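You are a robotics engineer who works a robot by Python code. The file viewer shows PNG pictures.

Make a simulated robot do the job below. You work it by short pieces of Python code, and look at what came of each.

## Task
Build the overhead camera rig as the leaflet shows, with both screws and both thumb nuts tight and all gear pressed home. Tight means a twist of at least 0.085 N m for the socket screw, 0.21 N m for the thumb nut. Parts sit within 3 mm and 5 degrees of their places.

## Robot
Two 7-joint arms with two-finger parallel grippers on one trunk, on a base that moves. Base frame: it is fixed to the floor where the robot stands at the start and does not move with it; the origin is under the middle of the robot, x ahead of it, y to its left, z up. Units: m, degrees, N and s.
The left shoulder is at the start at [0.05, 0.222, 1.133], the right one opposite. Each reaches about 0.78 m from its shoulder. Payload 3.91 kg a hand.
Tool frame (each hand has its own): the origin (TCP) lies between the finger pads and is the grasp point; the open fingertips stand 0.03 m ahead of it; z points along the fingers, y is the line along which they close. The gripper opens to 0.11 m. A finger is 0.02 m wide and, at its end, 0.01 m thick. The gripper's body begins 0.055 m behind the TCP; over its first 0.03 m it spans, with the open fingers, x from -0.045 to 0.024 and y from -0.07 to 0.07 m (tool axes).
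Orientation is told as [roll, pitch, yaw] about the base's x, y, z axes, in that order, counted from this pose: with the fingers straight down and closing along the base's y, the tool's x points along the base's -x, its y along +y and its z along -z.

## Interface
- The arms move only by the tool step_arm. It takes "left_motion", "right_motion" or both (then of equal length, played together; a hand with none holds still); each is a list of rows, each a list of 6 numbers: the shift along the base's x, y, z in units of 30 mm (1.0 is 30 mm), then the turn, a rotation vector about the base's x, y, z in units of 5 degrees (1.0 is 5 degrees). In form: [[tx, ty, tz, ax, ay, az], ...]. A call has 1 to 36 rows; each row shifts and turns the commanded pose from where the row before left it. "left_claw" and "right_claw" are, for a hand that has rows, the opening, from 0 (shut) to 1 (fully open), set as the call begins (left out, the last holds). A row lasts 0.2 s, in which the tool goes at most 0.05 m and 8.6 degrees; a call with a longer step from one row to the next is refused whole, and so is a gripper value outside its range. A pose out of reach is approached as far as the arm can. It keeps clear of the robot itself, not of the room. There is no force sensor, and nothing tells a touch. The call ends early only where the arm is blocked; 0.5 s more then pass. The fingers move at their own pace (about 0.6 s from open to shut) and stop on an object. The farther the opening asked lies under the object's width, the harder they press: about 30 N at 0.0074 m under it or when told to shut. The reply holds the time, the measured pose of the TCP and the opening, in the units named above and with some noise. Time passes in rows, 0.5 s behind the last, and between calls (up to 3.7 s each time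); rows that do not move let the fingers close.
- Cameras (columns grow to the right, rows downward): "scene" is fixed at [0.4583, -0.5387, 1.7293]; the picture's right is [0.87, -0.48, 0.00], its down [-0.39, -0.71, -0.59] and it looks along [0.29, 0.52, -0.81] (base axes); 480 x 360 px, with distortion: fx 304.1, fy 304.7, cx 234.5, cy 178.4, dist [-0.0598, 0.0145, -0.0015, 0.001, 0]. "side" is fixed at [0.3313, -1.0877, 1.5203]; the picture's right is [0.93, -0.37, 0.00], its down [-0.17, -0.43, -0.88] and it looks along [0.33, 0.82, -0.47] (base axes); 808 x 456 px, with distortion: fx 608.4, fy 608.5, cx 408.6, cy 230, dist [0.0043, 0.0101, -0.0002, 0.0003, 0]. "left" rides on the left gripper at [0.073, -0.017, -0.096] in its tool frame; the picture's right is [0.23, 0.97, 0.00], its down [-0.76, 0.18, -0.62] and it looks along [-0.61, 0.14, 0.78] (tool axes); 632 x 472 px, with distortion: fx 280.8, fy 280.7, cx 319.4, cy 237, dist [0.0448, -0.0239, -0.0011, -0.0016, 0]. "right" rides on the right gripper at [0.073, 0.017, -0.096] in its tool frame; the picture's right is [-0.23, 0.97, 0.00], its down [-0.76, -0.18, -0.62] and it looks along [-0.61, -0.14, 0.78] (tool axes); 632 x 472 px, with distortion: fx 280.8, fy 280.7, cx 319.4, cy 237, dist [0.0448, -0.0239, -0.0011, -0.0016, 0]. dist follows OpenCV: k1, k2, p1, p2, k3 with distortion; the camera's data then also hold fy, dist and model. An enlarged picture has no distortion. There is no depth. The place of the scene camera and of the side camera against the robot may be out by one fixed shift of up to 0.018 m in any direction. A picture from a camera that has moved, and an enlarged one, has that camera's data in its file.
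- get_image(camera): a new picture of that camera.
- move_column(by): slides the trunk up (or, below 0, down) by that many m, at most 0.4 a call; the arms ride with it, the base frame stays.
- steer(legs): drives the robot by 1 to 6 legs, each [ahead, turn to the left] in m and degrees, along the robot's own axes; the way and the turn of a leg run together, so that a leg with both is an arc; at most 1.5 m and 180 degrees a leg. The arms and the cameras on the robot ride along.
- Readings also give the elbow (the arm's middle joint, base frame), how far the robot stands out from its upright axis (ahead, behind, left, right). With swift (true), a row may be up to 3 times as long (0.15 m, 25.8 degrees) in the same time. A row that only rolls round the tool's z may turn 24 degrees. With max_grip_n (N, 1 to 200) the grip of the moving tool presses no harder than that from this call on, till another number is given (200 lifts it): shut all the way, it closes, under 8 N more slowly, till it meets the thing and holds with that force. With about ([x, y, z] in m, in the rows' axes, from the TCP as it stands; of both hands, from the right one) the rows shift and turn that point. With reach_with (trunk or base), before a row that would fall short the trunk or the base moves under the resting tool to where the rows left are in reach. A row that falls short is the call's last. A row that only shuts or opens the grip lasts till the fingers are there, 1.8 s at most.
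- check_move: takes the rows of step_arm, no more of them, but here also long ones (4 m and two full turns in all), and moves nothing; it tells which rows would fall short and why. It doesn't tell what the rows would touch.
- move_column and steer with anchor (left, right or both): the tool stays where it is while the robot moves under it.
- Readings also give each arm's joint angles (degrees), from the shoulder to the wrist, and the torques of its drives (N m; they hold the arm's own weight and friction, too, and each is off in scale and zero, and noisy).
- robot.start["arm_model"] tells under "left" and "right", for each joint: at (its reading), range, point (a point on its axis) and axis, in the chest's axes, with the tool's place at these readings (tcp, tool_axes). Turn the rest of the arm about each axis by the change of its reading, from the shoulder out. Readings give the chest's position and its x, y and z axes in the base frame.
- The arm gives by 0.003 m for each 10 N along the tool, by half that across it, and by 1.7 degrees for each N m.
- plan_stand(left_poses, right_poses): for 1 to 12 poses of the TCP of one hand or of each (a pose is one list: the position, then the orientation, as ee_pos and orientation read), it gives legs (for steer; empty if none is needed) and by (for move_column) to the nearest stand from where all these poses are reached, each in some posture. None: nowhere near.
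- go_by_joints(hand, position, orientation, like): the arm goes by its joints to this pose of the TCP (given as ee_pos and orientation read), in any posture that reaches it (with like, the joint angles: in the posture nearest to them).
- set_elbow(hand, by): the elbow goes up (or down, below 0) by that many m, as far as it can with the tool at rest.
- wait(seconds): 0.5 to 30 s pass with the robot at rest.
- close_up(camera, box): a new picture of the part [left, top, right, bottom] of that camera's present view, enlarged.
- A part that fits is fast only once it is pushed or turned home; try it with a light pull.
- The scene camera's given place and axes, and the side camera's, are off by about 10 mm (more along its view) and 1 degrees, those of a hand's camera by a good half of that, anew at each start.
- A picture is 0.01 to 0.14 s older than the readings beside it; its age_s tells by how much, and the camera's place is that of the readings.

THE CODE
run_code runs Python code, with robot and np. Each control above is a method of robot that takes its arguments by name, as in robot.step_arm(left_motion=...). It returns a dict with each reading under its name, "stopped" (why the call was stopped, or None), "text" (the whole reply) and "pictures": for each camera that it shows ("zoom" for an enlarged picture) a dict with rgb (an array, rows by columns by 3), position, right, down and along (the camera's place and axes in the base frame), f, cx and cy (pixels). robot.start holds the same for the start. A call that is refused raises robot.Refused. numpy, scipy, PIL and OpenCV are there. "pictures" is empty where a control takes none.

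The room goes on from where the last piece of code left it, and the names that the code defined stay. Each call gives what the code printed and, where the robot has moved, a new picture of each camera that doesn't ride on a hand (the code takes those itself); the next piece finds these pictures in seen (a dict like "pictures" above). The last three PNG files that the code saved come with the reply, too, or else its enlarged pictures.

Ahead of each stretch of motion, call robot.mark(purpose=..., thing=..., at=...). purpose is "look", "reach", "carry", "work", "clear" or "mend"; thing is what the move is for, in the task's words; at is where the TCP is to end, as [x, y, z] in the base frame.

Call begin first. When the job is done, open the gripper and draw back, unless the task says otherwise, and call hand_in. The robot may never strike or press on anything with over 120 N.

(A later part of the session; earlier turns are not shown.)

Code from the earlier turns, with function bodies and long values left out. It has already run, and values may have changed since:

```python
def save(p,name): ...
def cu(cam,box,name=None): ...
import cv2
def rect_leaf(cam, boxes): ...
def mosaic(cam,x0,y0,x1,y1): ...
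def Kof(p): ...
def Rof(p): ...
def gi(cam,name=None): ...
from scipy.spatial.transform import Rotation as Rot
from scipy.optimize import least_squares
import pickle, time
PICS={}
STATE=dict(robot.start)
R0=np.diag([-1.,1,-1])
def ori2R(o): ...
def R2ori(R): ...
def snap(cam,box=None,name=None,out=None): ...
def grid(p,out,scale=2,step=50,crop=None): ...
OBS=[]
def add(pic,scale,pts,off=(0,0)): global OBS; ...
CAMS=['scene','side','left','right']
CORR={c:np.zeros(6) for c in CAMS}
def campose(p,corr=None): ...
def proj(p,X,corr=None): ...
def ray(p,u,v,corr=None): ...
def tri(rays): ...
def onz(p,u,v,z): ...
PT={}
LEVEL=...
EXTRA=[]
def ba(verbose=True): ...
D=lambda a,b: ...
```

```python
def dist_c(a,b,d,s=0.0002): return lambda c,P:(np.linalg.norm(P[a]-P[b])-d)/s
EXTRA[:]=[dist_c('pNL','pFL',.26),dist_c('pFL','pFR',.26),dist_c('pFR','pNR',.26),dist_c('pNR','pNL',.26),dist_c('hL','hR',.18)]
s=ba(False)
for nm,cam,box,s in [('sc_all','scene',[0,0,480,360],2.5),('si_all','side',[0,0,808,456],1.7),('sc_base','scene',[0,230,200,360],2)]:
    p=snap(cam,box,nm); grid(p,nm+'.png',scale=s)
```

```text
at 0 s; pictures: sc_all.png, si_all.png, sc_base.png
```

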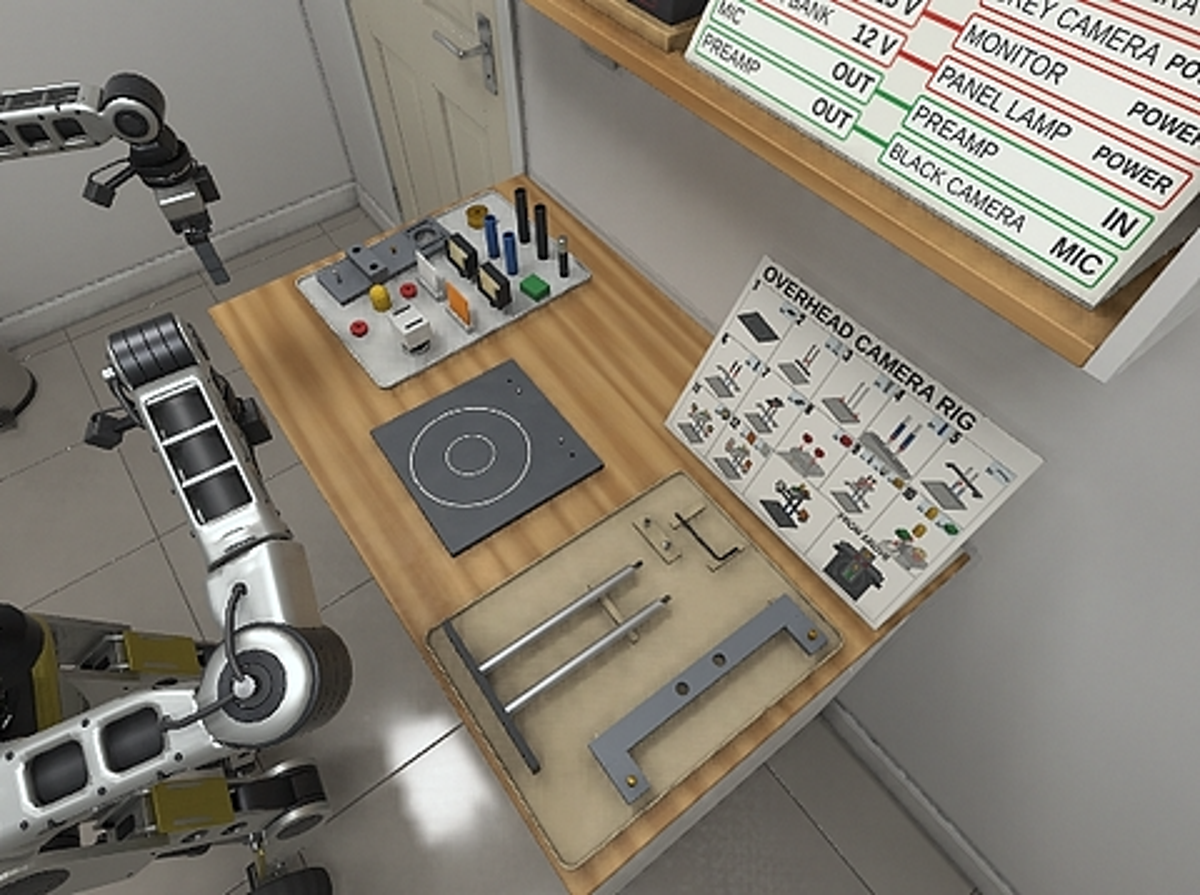

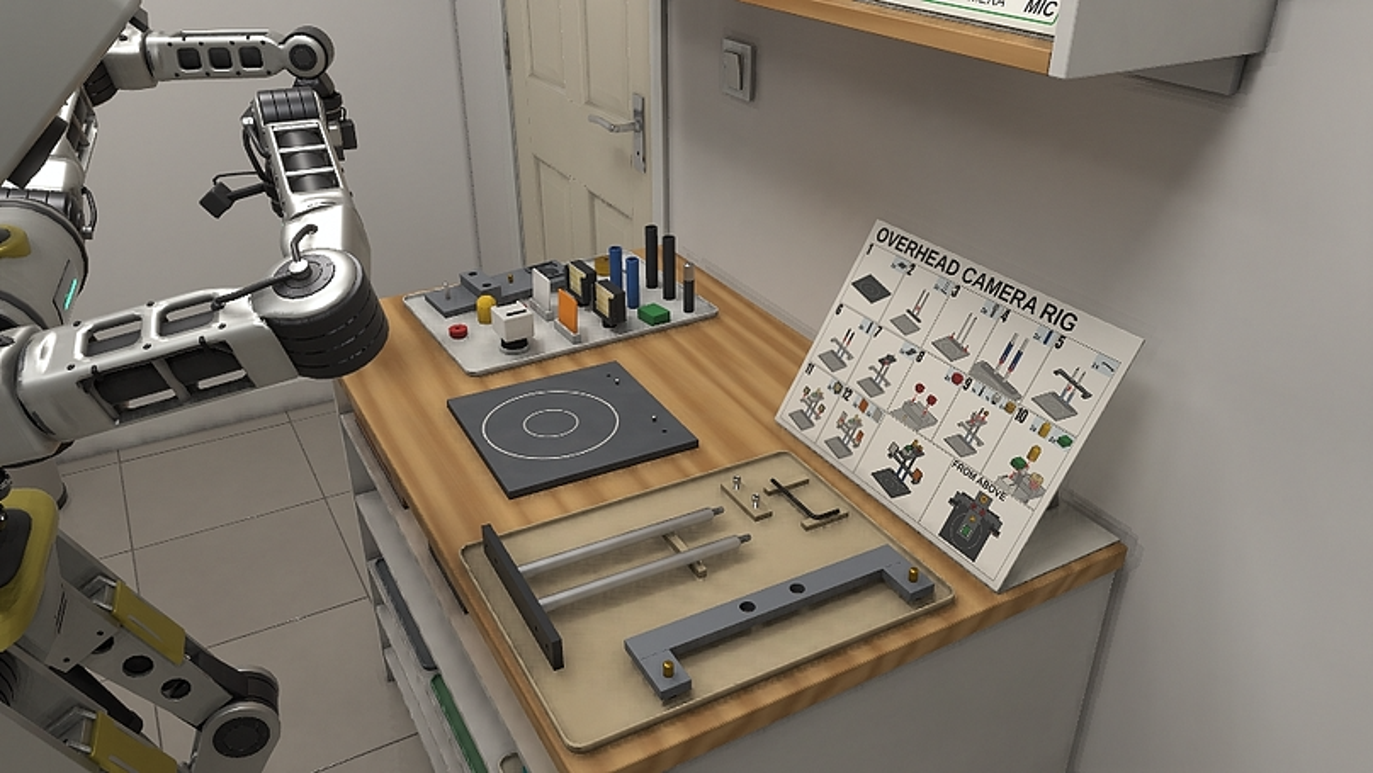

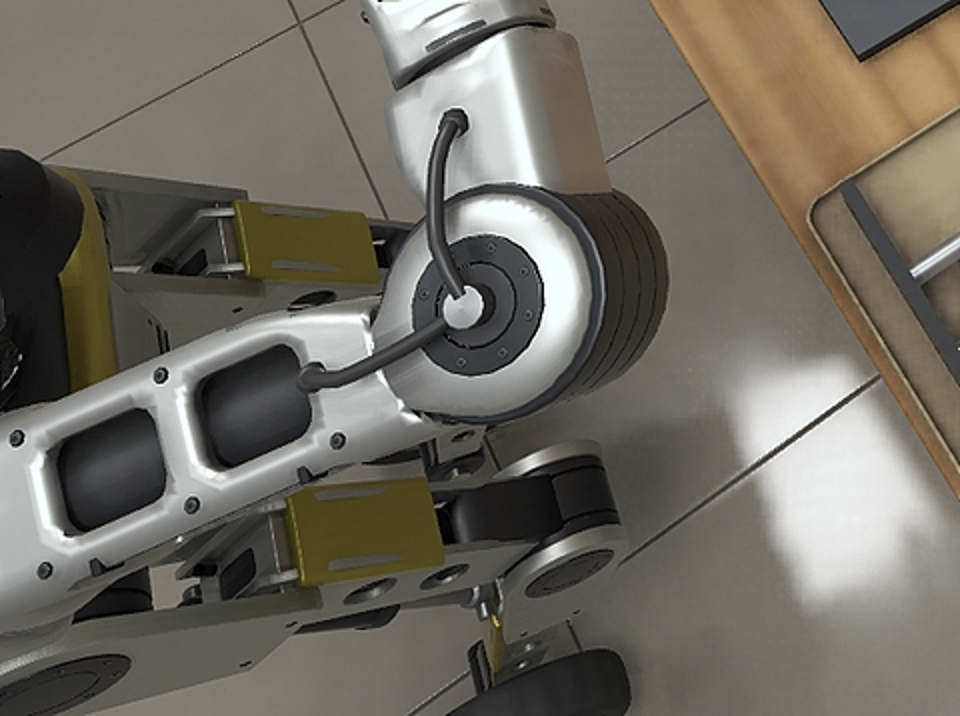

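```python
def T2(a,sa,ua,b,sb,ub):
    r=[ray(PICS[a],ua[0]/sa-.5,ua[1]/sa-.5),ray(PICS[b],ub[0]/sb-.5,ub[1]/sb-.5)]
    X=tri(r);e=[np.linalg.norm(np.cross(X-o,d))*1000 for o,d in r]
    return X,np.round(e,1)
print('shelf corner',T2('sc_all',2.5,(1082,367),'si_all',1.7,(1049,76)))
print('bench FR',T2('sc_all',2.5,(968,552),'si_all',1.7,(1126,546)))
print('bench FL',T2('sc_all',2.5,(524,174),'si_all',1.7,(668,240)))
print('leaf TL',T2('sc_all',2.5,(766,255),'si_all',1.7,(877,220)))
print('leaf TR',T2('sc_all',2.5,(1043,461),'si_all',1.7,(1145,340)))
print('leaf BL',T2('sc_all',2.5,(665,423),'si_all',1.7,(775,420)))
print('leaf BR',T2('sc_all',2.5,(875,628),'si_all',1.7,(998,590)))
print('knee R',T2('sc_all',2.5,(300,824),'si_all',1.7,(241,740)))
for uv in [(209,311),(400,620),(572,894)]: print(onz(PICS['sc_all'],uv[0]/2.5,uv[1]/2.5,0.819))
X=T2('sc_all',2.5,(1082,367),'si_all',1.7,(1049,76))[0]
print('shelf edge',onz(PICS['sc_all'],525/2.5,2/2.5,X[2]), onz(PICS['si_all'],740/1.7,1/1.7,X[2]))
print(robot.plan_stand(left_poses=[[0.72,0.14,1.2,0,0,0],[0.83,0.44,0.9,0,0,0]]))
print(robot.plan_stand(left_poses=[[0.72,0.14,1.2,0,0,0],[0.90,0.45,0.92,0,0,0]]))
print(robot.plan_stand(right_poses=[[0.72,0.14,1.2,0,0,0],[0.82,-0.19,0.85,0,0,0]]))
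```

```text
shelf corner (array([ 0.9095, -0.4074,  1.3596]), array([1.2, 1.2]))
bench FR (array([ 1.149 , -0.3833,  0.8109]), array([0.9, 0.9]))
bench FL (array([0.9803, 0.6852, 0.8387]), array([4.8, 4.8]))
leaf TL (array([1.0372, 0.0282, 1.084 ]), array([1.8, 1.8]))
leaf TR (array([ 1.0991, -0.3872,  1.0827]), array([0.1, 0.1]))
leaf BL (array([0.8924, 0.0115, 0.8198]), array([1.3, 1.3]))
leaf BR (array([ 0.9521, -0.4069,  0.8232]), array([0.1, 0.1]))
knee R (array([ 0.1977, -0.2418,  0.7344]), array([9.9, 9.9]))
[0.317  0.6139 0.819 ]
[ 0.4132 -0.0966  0.819 ]
[ 0.4671 -0.4774  0.819 ]
shelf edge [0.8153 0.2618 1.3596] [0.8429 0.0526 1.3596]
{'stopped': None, 'text': 'legs: None\nby: None', 'legs': None, 'by': None, 'pictures': {}}
{'stopped': None, 'text': 'legs: None\nby: None', 'legs': None, 'by': None, 'pictures': {}}
{'stopped': None, 'text': 'legs: [[0.075, 0.0], [0.0, 60.0]]\nby: 0.0', 'legs': [[0.075, 0.0], [0.0, 60.0]], 'by': 0.0, 'pictures': {}}
at 0 s; pictures: scene, side
```

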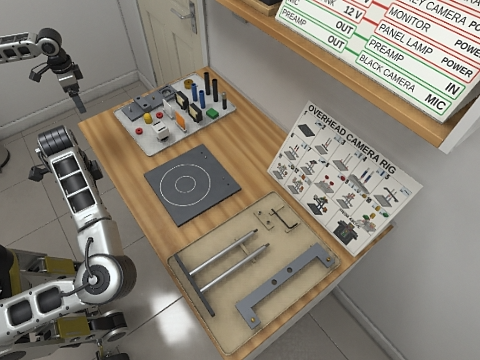

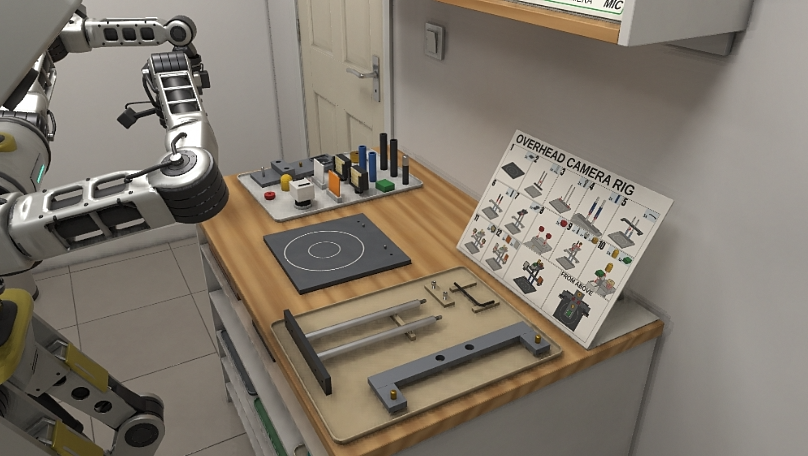

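```python
for nm,cam,box,s in [('sc_knee','scene',[30,240,190,360],2),('si_knee','side',[0,290,280,456],1.3),('sc_lh','scene',[0,15,130,125],2)]:
    p=snap(cam,box,nm); grid(p,nm+'.png',scale=s)
```

```text
at 0 s; pictures: sc_knee.png, si_knee.png, sc_lh.png
```

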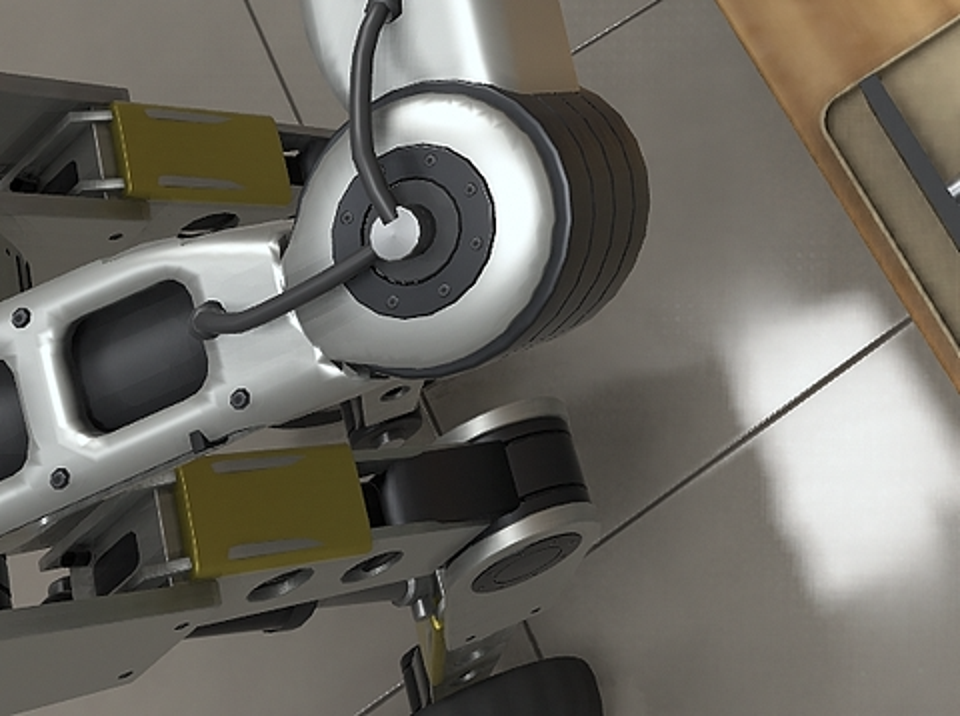

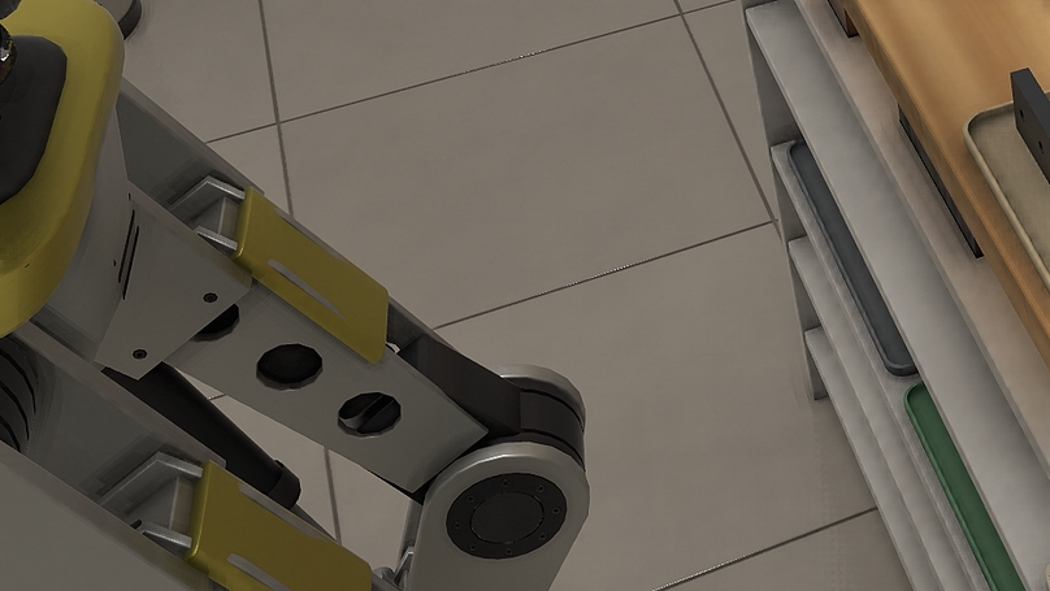

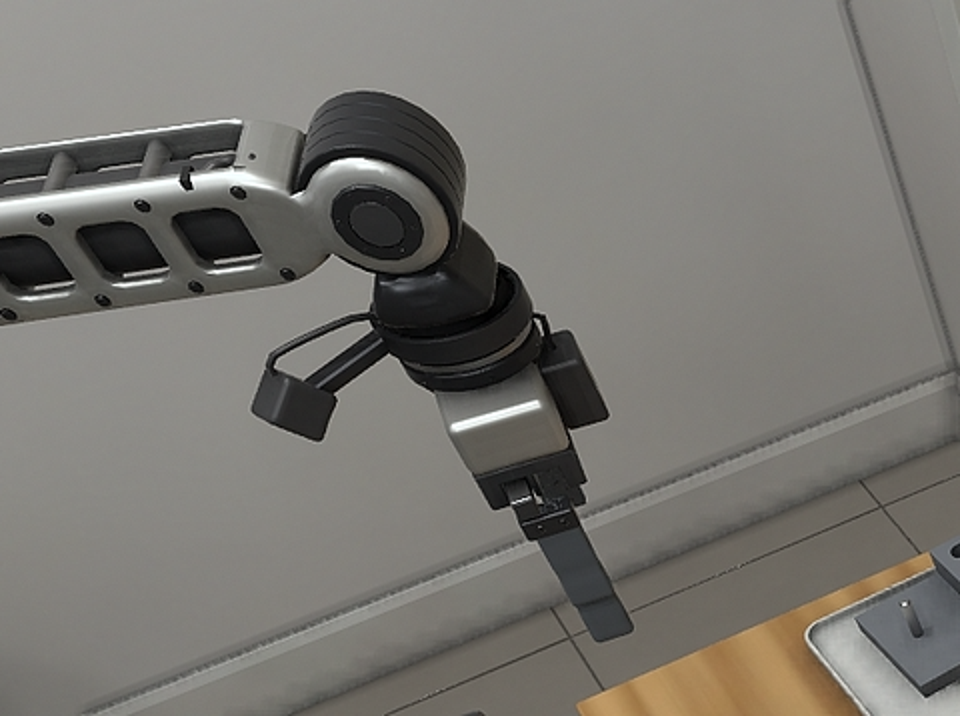

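```python
print('near yellow',T2('sc_knee',2,(195,578),'si_knee',1.3,(189,561)))
print('far yellow',T2('sc_knee',2,(130,195),'si_knee',1.3,(233,257)))
print('far yellow2',T2('sc_knee',2,(290,205),'si_knee',1.3,(376,363)))
def ony(p,u,v,y):
    o,d=ray(p,u,v);return o+d*(y-o[1])/d[1]
for y in (-0.08,-0.1,-0.12,-0.14,-0.16):
    print(y,'near knee',ony(PICS['sc_knee'],527/2,562/2,y),ony(PICS['sc_knee'],600/2,520/2,y))
for y in (0.03,0.05,0.07,0.09): print(y,'far knee',ony(PICS['si_knee'],506/1.3,515/1.3,y),ony(PICS['si_knee'],590/1.3,495/1.3,y))
for z in (0.08,0.12,0.16): print('wheel',onz(PICS['sc_knee'],603/2,700/2,z))
print('bench leg', onz(PICS['si_knee'],813/1.3,400/1.3,0))
print(robot.start['text'])
```

```text
near yellow (array([ 0.033 , -0.153 ,  0.6819]), array([0.5, 0.5]))
far yellow (array([0.0355, 0.0843, 0.6849]), array([1., 1.]))
far yellow2 (array([0.0899, 0.0832, 0.5855]), array([0.3, 0.3]))
-0.08 near knee [ 0.0589 -0.08    0.1392] [ 0.1229 -0.08    0.1438]
-0.1 near knee [ 0.0765 -0.1     0.2097] [ 0.1377 -0.1     0.2141]
-0.12 near knee [ 0.0942 -0.12    0.2802] [ 0.1525 -0.12    0.2844]
-0.14 near knee [ 0.1118 -0.14    0.3507] [ 0.1673 -0.14    0.3547]
-0.16 near knee [ 0.1294 -0.16    0.4212] [ 0.1821 -0.16    0.425 ]
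0.03 far knee [0.1448 0.03   0.4872] [0.1938 0.03   0.4855]
0.05 far knee [0.1416 0.05   0.4686] [0.1914 0.05   0.4669]
0.07 far knee [0.1383 0.07   0.4501] [0.189  0.07   0.4483]
0.09 far knee [0.135  0.09   0.4315] [0.1866 0.09   0.4296]
wheel [ 0.0708 -0.1945  0.08  ]
wheel [ 0.0801 -0.2026  0.12  ]
wheel [ 0.0895 -0.2108  0.16  ]
bench leg [0.3374 0.6003 0.    ]
t: 0.0
left_ee_pos: [0.3801, 0.4411, 1.0779]
left_orientation: [0.1, -0.1, 0.0]
left_opening: 0.1098
left_joint angles: [-11.4, 115.5, 15.9, 97.1, 115.1, -90.0, 13.2]
left_joint torques: [7.08, 8.69, 4.8, -2.04, 0.01, -0.01, 0.0]
left_elbow: [0.0965, 0.4885, 1.2577]
right_ee_pos: [0.3413, 0.0044, 1.0903]
right_orientation: [0.1, 0.0, 0.1]
right_opening: 0.11
right_joint angles: [99.7, 12.8, -71.8, 102.7, -75.7, 107.4, -86.4]
right_joint torques: [12.55, 0.6, 4.79, -1.21, 0.07, -0.09, -0.09]
right_elbow: [0.3409, -0.2688, 1.1899]
trunk travel left (down, up): [-0.375, 0.107]
robot x, y, heading: [0.0021, 0.0012, 0.2]
stands out: [0.425, 0.293, 0.555, 0.327]
chest position: [-0.0004, -0.0003, 1.1328]
chest axes: [[1.0, 0.0, 0.0], [0.0, 1.0, 0.0], [0.0, 0.0, 1.0]]
at 0 s; pictures: none, as the robot has not moved
```

```python
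t0=time.time()
P=[];
for i in range(8):
    p=robot.get_image(camera='left')['pictures']['left'];P.append(np.r_[p['position'],p['along'],p['right']])
P=np.array(P);print(P);print(time.time()-t0)
for nm,cam,box,s in [('l_full','left',[0,0,632,472],1.5),('l_rh','left',[0,0,200,150],1),('si_h','side',[100,10,235,130],1.5)]:
    p=snap(cam,box,nm); grid(p,nm+'.png',scale=s)
```

```text
[[ 0.3061  0.425   1.1737  0.6059  0.1409 -0.7829 -0.2274  0.9738 -0.0007]
 [ 0.3061  0.425   1.1737  0.6059  0.1409 -0.7829 -0.2274  0.9738 -0.0007]
 [ 0.3061  0.425   1.1737  0.6059  0.1409 -0.7829 -0.2274  0.9738 -0.0007]
 [ 0.3061  0.425   1.1737  0.6059  0.1409 -0.7829 -0.2274  0.9738 -0.0007]
 [ 0.3061  0.425   1.1737  0.6059  0.1409 -0.7829 -0.2274  0.9738 -0.0007]
 [ 0.3061  0.425   1.1737  0.6059  0.1409 -0.7829 -0.2274  0.9738 -0.0007]
 [ 0.3061  0.425   1.1737  0.6059  0.1409 -0.7829 -0.2274  0.9738 -0.0007]
 [ 0.3061  0.425   1.1737  0.6059  0.1409 -0.7829 -0.2274  0.9738 -0.0007]]
5.815062522888184
at 0 s; pictures: l_full.png, l_rh.png, si_h.png
```

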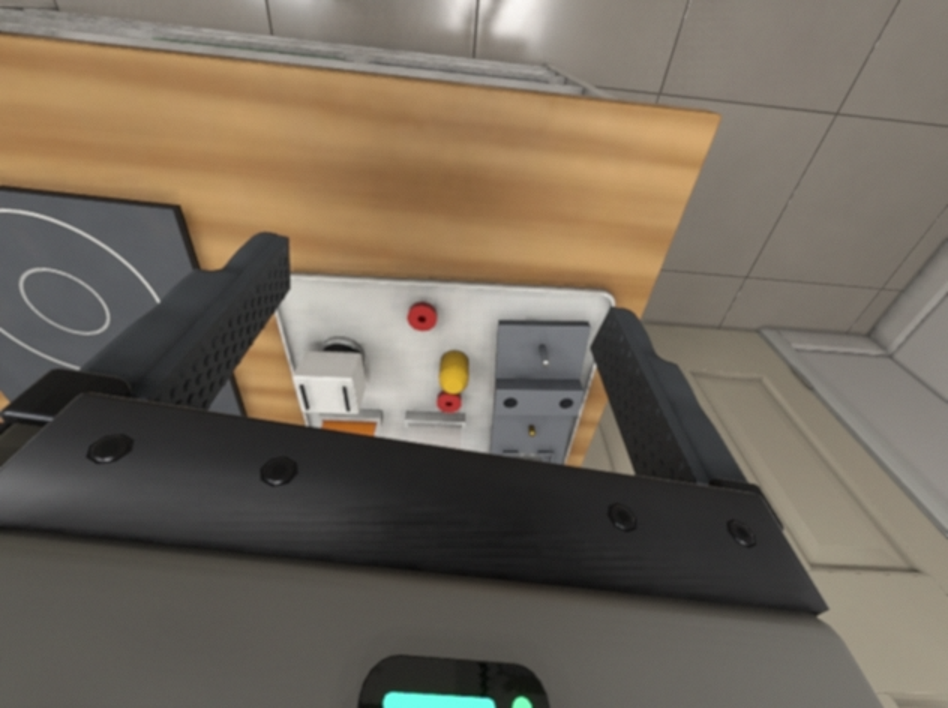

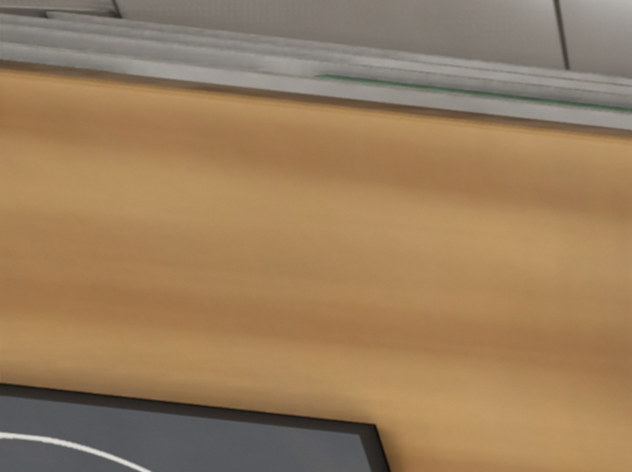

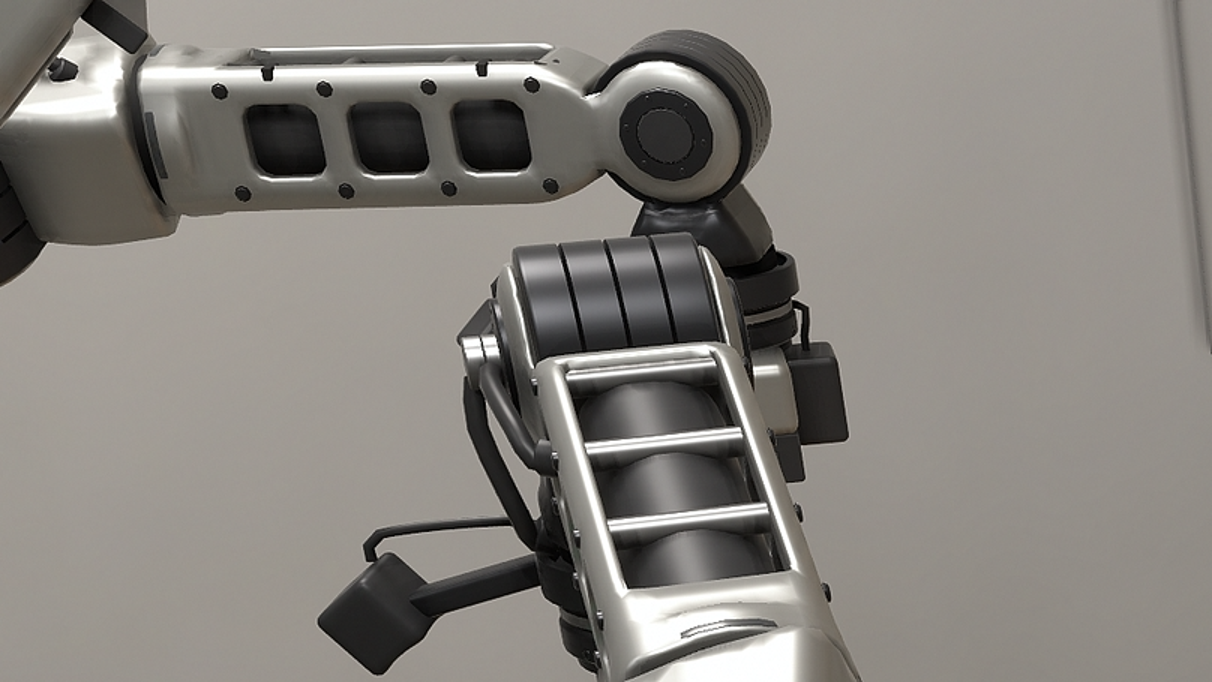

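```python
CAMT={'left':np.array([0.073,-0.017,-0.096]),'right':np.array([0.073,0.017,-0.096])}
CAMR={}
for h in('left','right'):
    p=PICS['l_full' if h=='left' else 'r_plate']
    Rt=np.array(robot.start['arm_model'][h]['tool_axes']).T
    print(h,(Rt.T@Rof(p).T).T, Rt.T@(p['position']-robot.start[h+'_ee_pos']))
    U,_,Vt=np.linalg.svd(Rt.T@Rof(p).T);CAMR[h]=U@Vt
def toolpic(p):
    q=dict(p);h=p['cam'];q['position']=CAMT[h];q['right'],q['down'],q['along']=CAMR[h].T;return q
def onax(p,u,v,ax,val):
    o,d=ray(p,u,v);return o+d*(val-o[ax])/d[ax]
q=toolpic(PICS['l_full'])
for uv in[(79,394),(761,492),(828,609),(818,615),(0,470),(108,448),(278,470),(622,516),(741,532)]: print(uv,onax(q,uv[0]/1.5,uv[1]/1.5,0,0.024))
for uv in[(288,237),(290,287),(150,403),(207,410)]: print('L',uv,onax(q,uv[0]/1.5,uv[1]/1.5,1,-0.055))
for uv in[(611,310),(591,347),(700,483),(636,475)]: print('R',uv,onax(q,uv[0]/1.5,uv[1]/1.5,1,0.055))
# hand outline in the scene camera (left hand), on the plane y=hand's near side
p=PICS['sc_lh'];T=np.array(robot.start['left_ee_pos'])
for nm,uv,y in[('tipA',(597,642),-0.065),('tipB',(633,632),-0.065),('cam a',(252,410),-0.037),('cam b',(322,441),-0.037),('cam c',(336,395),-0.037),('cam d',(267,369),-0.037),('box a',(609,418),-0.02),('box b',(573,331),-0.02),('body a',(475,474),-0.055),('body b',(570,447),-0.055),('j6',(375,220),-0.04)]:
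    print(nm,R0@(onax(p,uv[0]/2,uv[1]/2,1,T[1]+y)-T))
```

```text
left [[ 0.2273  0.9738  0.0009]
 [-0.7623  0.1785 -0.6221]
 [-0.6059  0.1407  0.7829]] [ 0.074  -0.0161 -0.0958]
right [[-0.2271  0.9738 -0.0006]
 [-0.7616 -0.178  -0.6231]
 [-0.6069 -0.1411  0.7822]] [ 0.0725  0.0171 -0.0944]
(79, 394) [ 0.024  -0.0585 -0.0562]
(761, 492) [ 0.024   0.0477 -0.0558]
(828, 609) [ 0.024   0.0469 -0.0743]
(818, 615) [ 0.024   0.0446 -0.0752]
(0, 470) [ 0.024  -0.0584 -0.0684]
(108, 448) [ 0.024  -0.0501 -0.0638]
(278, 470) [ 0.024  -0.0298 -0.0638]
(622, 516) [ 0.024   0.0191 -0.064 ]
(741, 532) [ 0.024   0.0391 -0.0641]
L (288, 237) [ 0.0171 -0.055   0.0143]
L (290, 287) [ 0.0011 -0.055   0.014 ]
L (150, 403) [ 0.0163 -0.055  -0.0496]
L (207, 410) [ 0.0005 -0.055  -0.0364]
R (611, 310) [0.003 0.055 0.037]
R (591, 347) [-0.0158  0.055   0.0377]
R (700, 483) [ 0.005   0.055  -0.0402]
R (636, 475) [-0.0162  0.055  -0.0235]
tipA [ 0.0092 -0.065   0.0321]
tipB [-0.0093 -0.065   0.0332]
cam a [ 0.094  -0.037  -0.1242]
cam b [ 0.0757 -0.037  -0.1007]
cam c [ 0.0595 -0.037  -0.1203]
cam d [ 0.0788 -0.037  -0.1407]
box a [-0.0448 -0.02   -0.0601]
box b [-0.0475 -0.02   -0.1093]
body a [ 0.0215 -0.055  -0.0738]
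body b [-0.0234 -0.055  -0.0731]
j6 [ 0.0066 -0.04   -0.1935]
at 0 s; pictures: none, as the robot has not moved
```

```python
AM=robot.start['arm_model']
def fk(h,q,chest=(np.zeros(3),np.eye(3)),full=False):
    m=AM[h];R=np.eye(3);t=np.zeros(3);pts=[];axs=[]
    for i in range(7):
        a=np.array(m['axis'][i]);a=a/np.linalg.norm(a);p=np.array(m['point'][i])
        pts.append(R@p+t);axs.append(R@a)
        Ri=Rot.from_rotvec(a*np.radians(q[i]-m['at'][i])).as_matrix()
        t=R@(p-Ri@p)+t;R=R@Ri
    P=R@np.array(m['tcp'])+t;Rt=R@np.array(m['tool_axes']).T
    c,Rc=chest
    if full: return Rc@P+c,Rc@Rt,np.array(pts)@Rc.T+c,np.array(axs)@Rc.T
    return Rc@P+c,Rc@Rt
LIM=np.array(AM['left']['range'])
def ik(h,P,R,chest,q0,iters=60):
    q=np.array(q0,float)
    for it in range(iters):
        p,Rt,pts,axs=fk(h,q,chest,True)
        e=np.r_[P-p,0.2*Rot.from_matrix(R@Rt.T).as_rotvec()]
        if np.linalg.norm(e)<2e-5: break
        J=np.r_[np.cross(axs,p-pts).T,0.2*axs.T]
        w=np.ones(7)
        for k in range(2):
            Jw=J*w
            dq=np.degrees(w*(Jw.T@np.linalg.solve(Jw@Jw.T+1e-5*np.eye(6),e)))
            bad=((q<=LIM[:,0]+3)&(dq<0))|((q>=LIM[:,1]-3)&(dq>0))
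            if not bad.any(): break
            w[bad]=0
        m=np.abs(dq).max()
        if m>15: dq*=15/m
        q=np.clip(q+dq,LIM[:,0]+3,LIM[:,1]-3)
    return q,np.linalg.norm(e)
def Rz(d): return Rot.from_euler('z',d,degrees=True).as_matrix()
def Ry(d): return Rot.from_euler('y',d,degrees=True).as_matrix()
def Rx(d): return Rot.from_euler('x',d,degrees=True).as_matrix()
def TR(head,tilt=0,up=False):
    "fingers lean by tilt from straight down toward heading head; up: the camera is on the upper/far side"
    return Rz(head)@Ry(-tilt)@(Rz(180) if up else np.eye(3))@R0
def chest_of(x,y,hd,z=1.133): return np.array([x,y,z]),Rz(hd)
def test(h,P,R,ch,n=6):
    best=None;rng=np.random.default_rng(0)
    for k in range(n):
        q0=np.array(AM[h]['at']) if k==0 else np.r_[rng.uniform(20,100),rng.uniform(10,70),rng.uniform(-60,60),rng.uniform(30,90),rng.uniform(-90,90),rng.uniform(-80,80),rng.uniform(-120,120)]
        q,e=ik(h,np.array(P),R,ch,q0)
        if best is None or e<best[1]: best=(q,e)
        if e<1e-4: break
    return best
def wdist(h,P,R,ch):
    s=ch[0]+ch[1]@np.array([0.05,0.2222 if h=='left' else -0.2222,0]);return np.linalg.norm(np.array(P)-0.19*R[:,2]-s)
M=(PT['hL']+PT['hR'])/2
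print(M)
def tip(P,R,d=0.02): return np.array(P)-d*R[:,2]
poses=[('mast pick','right',[0.56,-0.236,0.865],TR(7,-20)),
('mast pick0','right',[0.56,-0.236,0.865],TR(7,0)),
('mast place','right',tip([0.722,0.109,0.95],TR(7,90)),TR(7,90)),
('mast place70','right',tip([0.722,0.109,0.95],TR(7,70)),TR(7,70)),
('scrB','right',tip([0.772,-0.182,0.843],TR(97,12),.028),TR(97,12)),
('scrR','right',tip([0.732,0.02,0.845],TR(27,12),.028),TR(27,12)),
('scrR','right',tip([0.732,0.02,0.845],TR(167,12),.028),TR(167,12)),
('scrL R','right',tip([0.712,0.198,0.845],TR(-153,12),.028),TR(-153,12)),
('scrL L','left',tip([0.712,0.198,0.845],TR(-153,12),.028),TR(-153,12)),
('scrA L','left',tip([0.766,-0.139,0.845],TR(-40,12),.028),TR(-40,12)),
('scrL R place','right',tip([0.712,0.198,0.86],TR(7,45),.028),TR(7,45)),
('blkA','left',tip([0.89,0.51,0.915],TR(15,45)),TR(15,45)),
('bluA','left',tip([0.82,0.5,0.895],TR(15,45)),TR(15,45)),
('mic','left',tip([0.912,0.389,0.89],TR(10,40)),TR(10,40)),
('wt','left',tip([0.8356,0.603,0.838],TR(25,40)),TR(25,40)),
('bat','left',tip([0.844,0.372,0.835],TR(15,25)),TR(15,25)),
('lampB','left',tip([0.775,0.38,0.875],TR(10,0)),TR(10,0)),
('lampR','left',tip([0.70,-0.06,1.0],TR(7,0)),TR(7,0)),
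('lampR30','left',tip([0.70,-0.06,1.0],TR(7,30)),TR(7,30)),
('nutR','left',tip([0.725,0.08,1.085],TR(7,0),.025),TR(7,0)),
('nutL','left',tip([0.719,0.14,1.085],TR(7,0),.025),TR(7,0)),
('headup','left',tip([0.722,0.11,1.14],TR(7,0)),TR(7,0)),
('wtplace','left',tip([0.776,0.115,1.11],TR(0,40)),TR(0,40)),
('bar','right',tip([0.713,-0.355,0.84],TR(0,0)),TR(0,0)),
('barup','right',tip([0.722,0.109,1.115],TR(0,0)),TR(0,0))]
for ch in [chest_of(0.188,0.012,7.5),chest_of(0.188,0.04,7.5),chest_of(0.2,0.04,7.5,1.18)]:
    print(ch[0],' | '.join('%s %.3f'%(n,wdist(h,P,R,ch)) for n,h,P,R in poses))
```

```text
[0.7232 0.1092 0.8296]
[0.188 0.012 1.133] mast pick 0.370 | mast pick0 0.306 | mast place 0.419 | mast place70 0.402 | scrB 0.517 | scrR 0.476 | scrR 0.557 | scrL R 0.647 | scrL L 0.549 | scrA L 0.633 | scrL R place 0.495 | blkA 0.590 | bluA 0.526 | mic 0.590 | wt 0.606 | bat 0.571 | lampB 0.586 | lampR 0.580 | lampR30 0.499 | nutR 0.566 | nutL 0.546 | headup 0.572 | wtplace 0.470 | bar 0.479 | barup 0.584
[0.188 0.04  1.133] mast pick 0.373 | mast pick0 0.310 | mast place 0.401 | mast place70 0.383 | scrB 0.519 | scrR 0.465 | scrR 0.547 | scrL R 0.629 | scrL L 0.551 | scrA L 0.649 | scrL R place 0.474 | blkA 0.580 | bluA 0.515 | mic 0.585 | wt 0.592 | bat 0.566 | lampB 0.580 | lampR 0.595 | lampR30 0.517 | nutR 0.574 | nutL 0.552 | headup 0.579 | wtplace 0.479 | bar 0.489 | barup 0.569
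[0.2  0.04 1.18] mast pick 0.376 | mast pick0 0.314 | mast place 0.417 | mast place70 0.391 | scrB 0.517 | scrR 0.464 | scrR 0.544 | scrL R 0.627 | scrL L 0.548 | scrA L 0.646 | scrL R place 0.480 | blkA 0.576 | bluA 0.514 | mic 0.582 | wt 0.595 | bat 0.566 | lampB 0.574 | lampR 0.581 | lampR30 0.506 | nutR 0.551 | nutL 0.528 | headup 0.552 | wtplace 0.456 | bar 0.488 | barup 0.546
at 0 s; pictures: none, as the robot has not moved
```

```python
def upd(r):
    STATE.update({k:v for k,v in r.items() if k not in('pictures',)})
    return r
def show(r=None,hands=('left','right')):
    r=STATE
    print('t',r['t'],'stopped',r.get('stopped'),'base',r['robot x, y, heading'],'chest',r['chest position'])
    for h in hands: print(h,r[h+'_ee_pos'],r[h+'_orientation'],'open',r[h+'_opening'],'q',r[h+'_joint angles'],'tq',r[h+'_joint torques'],'elb',r[h+'_elbow'])
p=PICS['si_all']
print('chest',ony(p,87/1.7,268/1.7,0.0),'pelvis',ony(p,58/1.7,505/1.7,-0.05),ony(p,58/1.7,505/1.7,0.05))
robot.mark(purpose='reach',thing='mast (stand at the bench)',at=[0.578,0.075,1.15])
r=upd(robot.move_column(by=0.06));show();print(r['text'])
p=snap('side',[0,290,280,456],'si_knee2');grid(p,'a.png',scale=1.3)
```

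```text
chest [0.1317 0.     1.1543] pelvis [ 0.055  -0.05    0.9278] [0.0287 0.05   0.87  ]
t 1.3 stopped None base [0.0021, 0.0012, 0.2] chest [-0.0007, -0.0004, 1.1924]
left [0.3793, 0.4404, 1.137] [0.1, 0.0, 0.0] open 0.1098 q [-11.5, 115.5, 15.8, 97.1, 115.2, -89.8, 13.2] tq [7.5, 9.23, 5.08, -2.27, 0.12, -0.11, -0.04] elb [0.0955, 0.4886, 1.3209]
right [0.3423, 0.0044, 1.1498] [0.0, 0.0, 0.0] open 0.11 q [99.7, 12.9, -71.8, 102.7, -75.7, 107.3, -86.4] tq [13.05, 0.34, 5.28, -1.09, 0.15, 0.06, 0.02] elb [0.3397, -0.27, 1.2486]
t: 1.3
left_ee_pos: [0.3793, 0.4404, 1.137]
left_orientation: [0.1, 0.0, 0.0]
left_opening: 0.1098
left_joint angles: [-11.5, 115.5, 15.8, 97.1, 115.2, -89.8, 13.2]
left_joint torques: [7.5, 9.23, 5.08, -2.27, 0.12, -0.11, -0.04]
left_elbow: [0.0955, 0.4886, 1.3209]
right_ee_pos: [0.3423, 0.0044, 1.1498]
right_orientation: [0.0, 0.0, 0.0]
right_opening: 0.11
right_joint angles: [99.7, 12.9, -71.8, 102.7, -75.7, 107.3, -86.4]
right_joint torques: [13.05, 0.34, 5.28, -1.09, 0.15, 0.06, 0.02]
right_elbow: [0.3397, -0.27, 1.2486]
trunk travel left (down, up): [-0.435, 0.047]
robot x, y, heading: [0.0021, 0.0012, 0.2]
stands out: [0.425, 0.293, 0.555, 0.327]
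chest position: [-0.0007, -0.0004, 1.1924]
chest axes: [[1.0, 0.0, -0.0002], [0.0, 1.0, -0.0001], [0.0002, 0.0001, 1.0]]
at 1 s; pictures: scene, side, a.png
```

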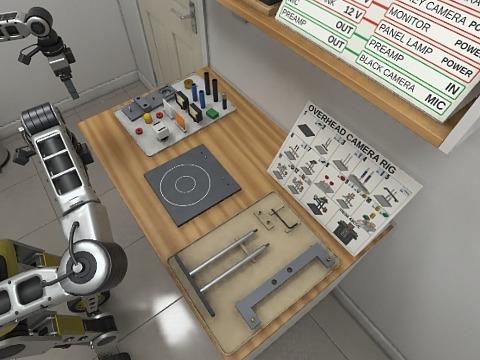

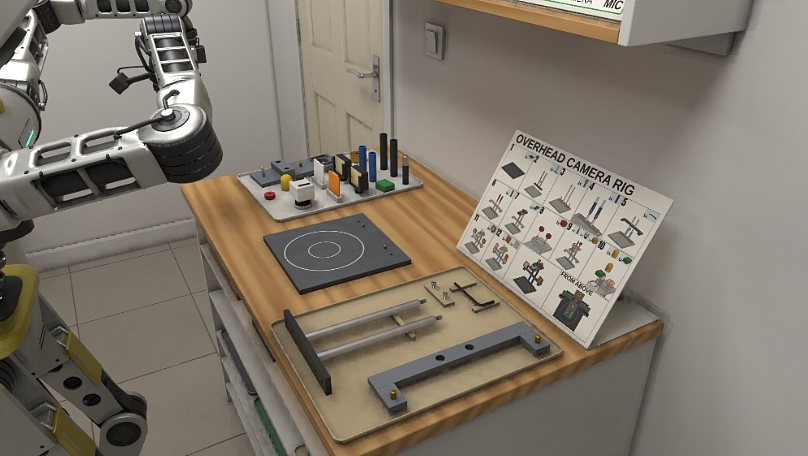

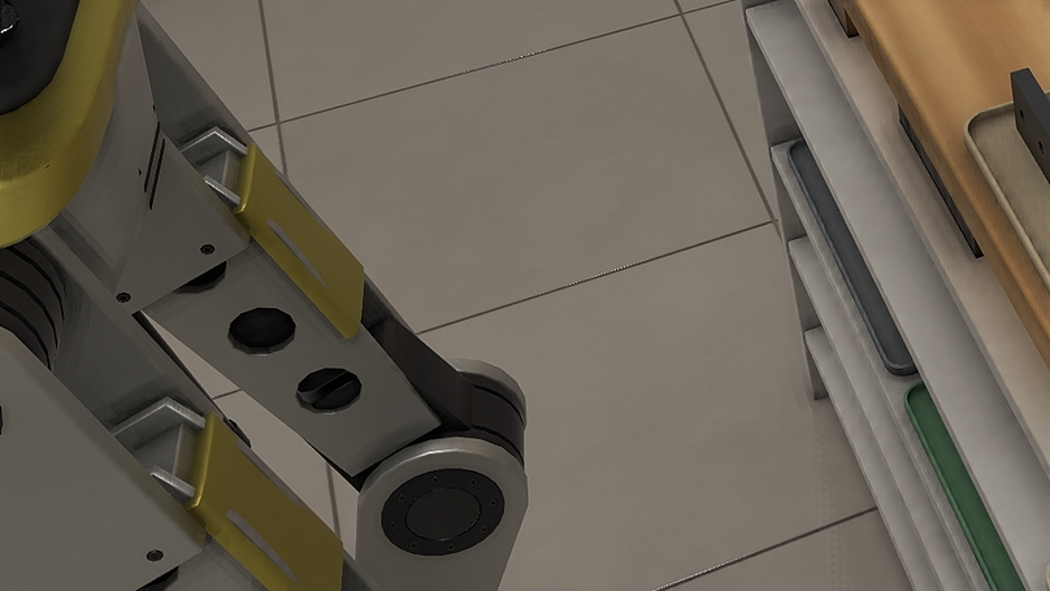

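```python
print(ony(PICS['si_knee2'],527/1.3,495/1.3,0.085))
for uv in[(775,150),(793,245),(806,335),(748,12)]: print(uv,ony(PICS['si_knee2'],uv[0]/1.3,uv[1]/1.3,0.59))
r=upd(robot.steer(legs=[[0.115,18],[0.112,-10.5]]));show();print(r['stands out'],r['chest axes'])
for nm,cam,box,s in [('r1','right',[100,60,560,330],2),('l1','left',[130,20,490,310],2)]:
    p=snap(cam,box,nm); grid(p,nm+'.png',scale=s)
```

```text
[0.1509 0.085  0.4483]
(775, 150) [0.3438 0.59   0.3092]
(793, 245) [0.3445 0.59   0.1992]
(806, 335) [0.3416 0.59   0.0905]
(748, 12) [0.3422 0.59   0.4594]
t 4.9 stopped stopped in leg 2: the robot was blocked (the scanner: something stands in the base's way); the commanded pose is now the measured one base [0.1164, 0.0204, 17.6] chest [0.1168, 0.0191, 1.194]
left [0.3472, 0.5537, 1.1376] [0.0, -0.1, 17.5] open 0.1098 q [-11.4, 115.5, 15.8, 97.1, 115.2, -89.9, 13.2] tq [6.95, 8.9, 4.8, -2.04, 0.02, -0.01, -0.01] elb [0.06, 0.514, 1.3203]
right [0.4408, 0.1267, 1.1504] [0.1, 0.0, 17.5] open 0.11 q [99.7, 12.8, -71.8, 102.7, -75.7, 107.3, -86.4] tq [12.61, 0.91, 4.29, -0.85, 0.1, -0.14, 0.0] elb [0.5238, -0.1348, 1.2503]
[0.425, 0.293, 0.555, 0.327] [[0.9536, 0.3012, 0.0], [-0.3012, 0.9536, 0.0], [0.0, 0.0, 1.0]]
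at 5 s; pictures: scene, side, r1.png, l1.png
```

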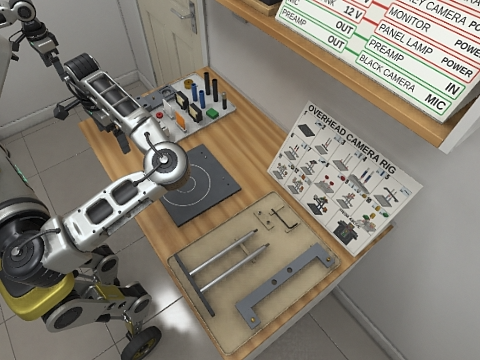

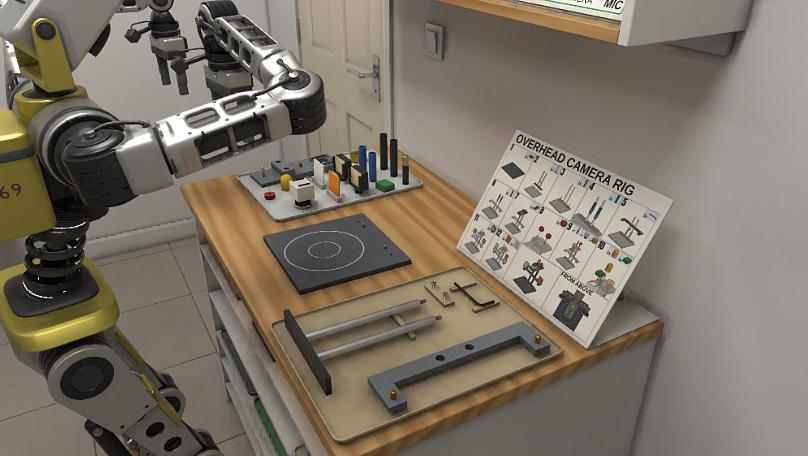

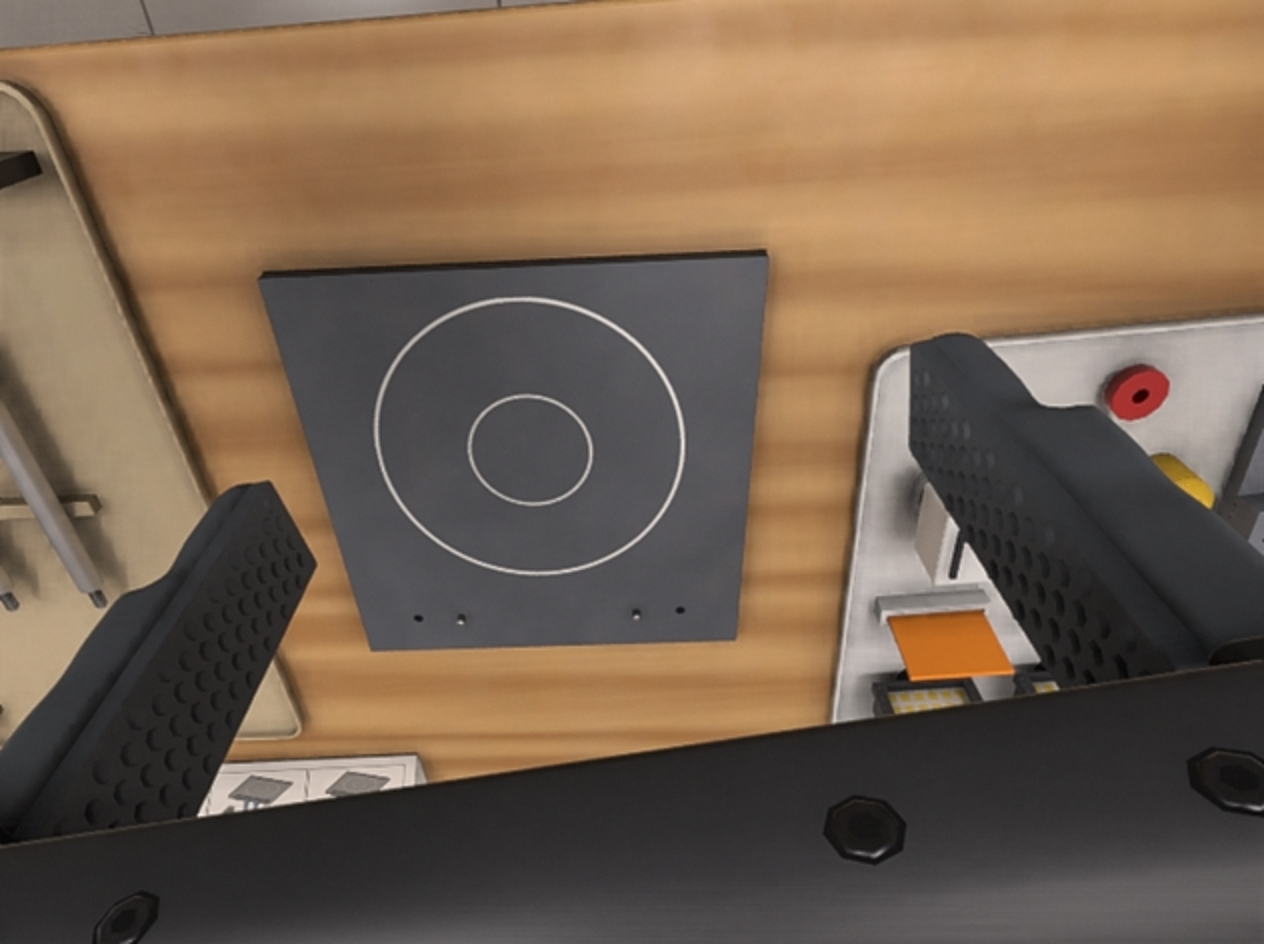

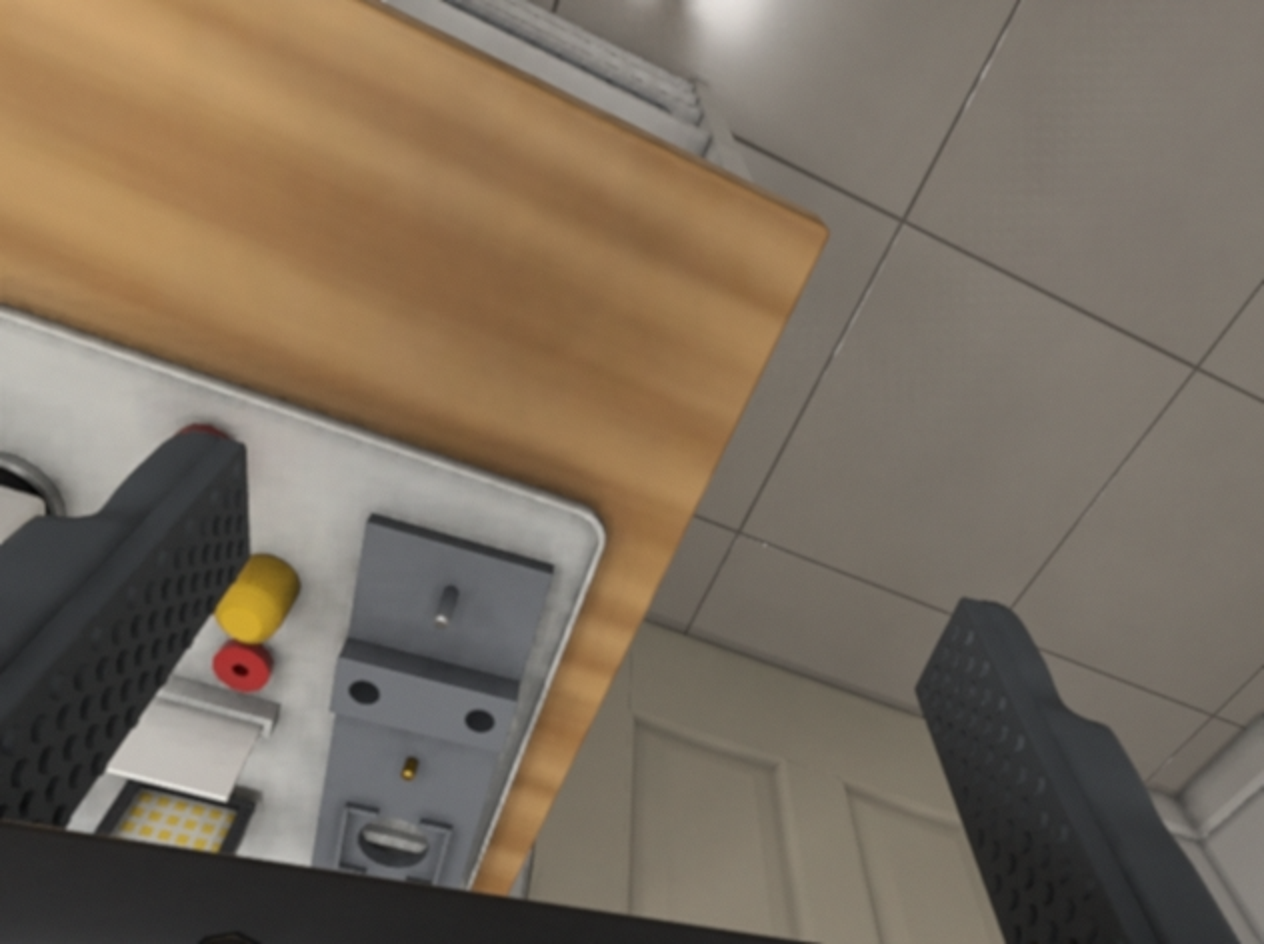

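```python
add('r1',2,dict(pNR=(259,278),pNL=(769,256),pFL=(737,640),pFR=(371,651),hR=(418,618),hL=(680,610),pinR=(461.5,622),pinL=(636,617.5),nutA=(1141,396)))
add('l1',2,dict(nutB=(239.5,669.5),hd_hR=(364,692),hd_hL=(479.5,720.5),wpin=(441,620),mpin=(408.5,773.5),hd_NR=(367,523),hd_NL=(552,574)))
for nm,cam,box,s in [('sc_legs','scene',[30,220,230,360],2),('l_fl','left',[0,0,632,472],1),('si_hands','side',[110,5,250,110],1.6)]:
    p=snap(cam,box,nm); grid(p,nm+'.png',scale=s)
```

```text
at 5 s; pictures: sc_legs.png, l_fl.png, si_hands.png
```

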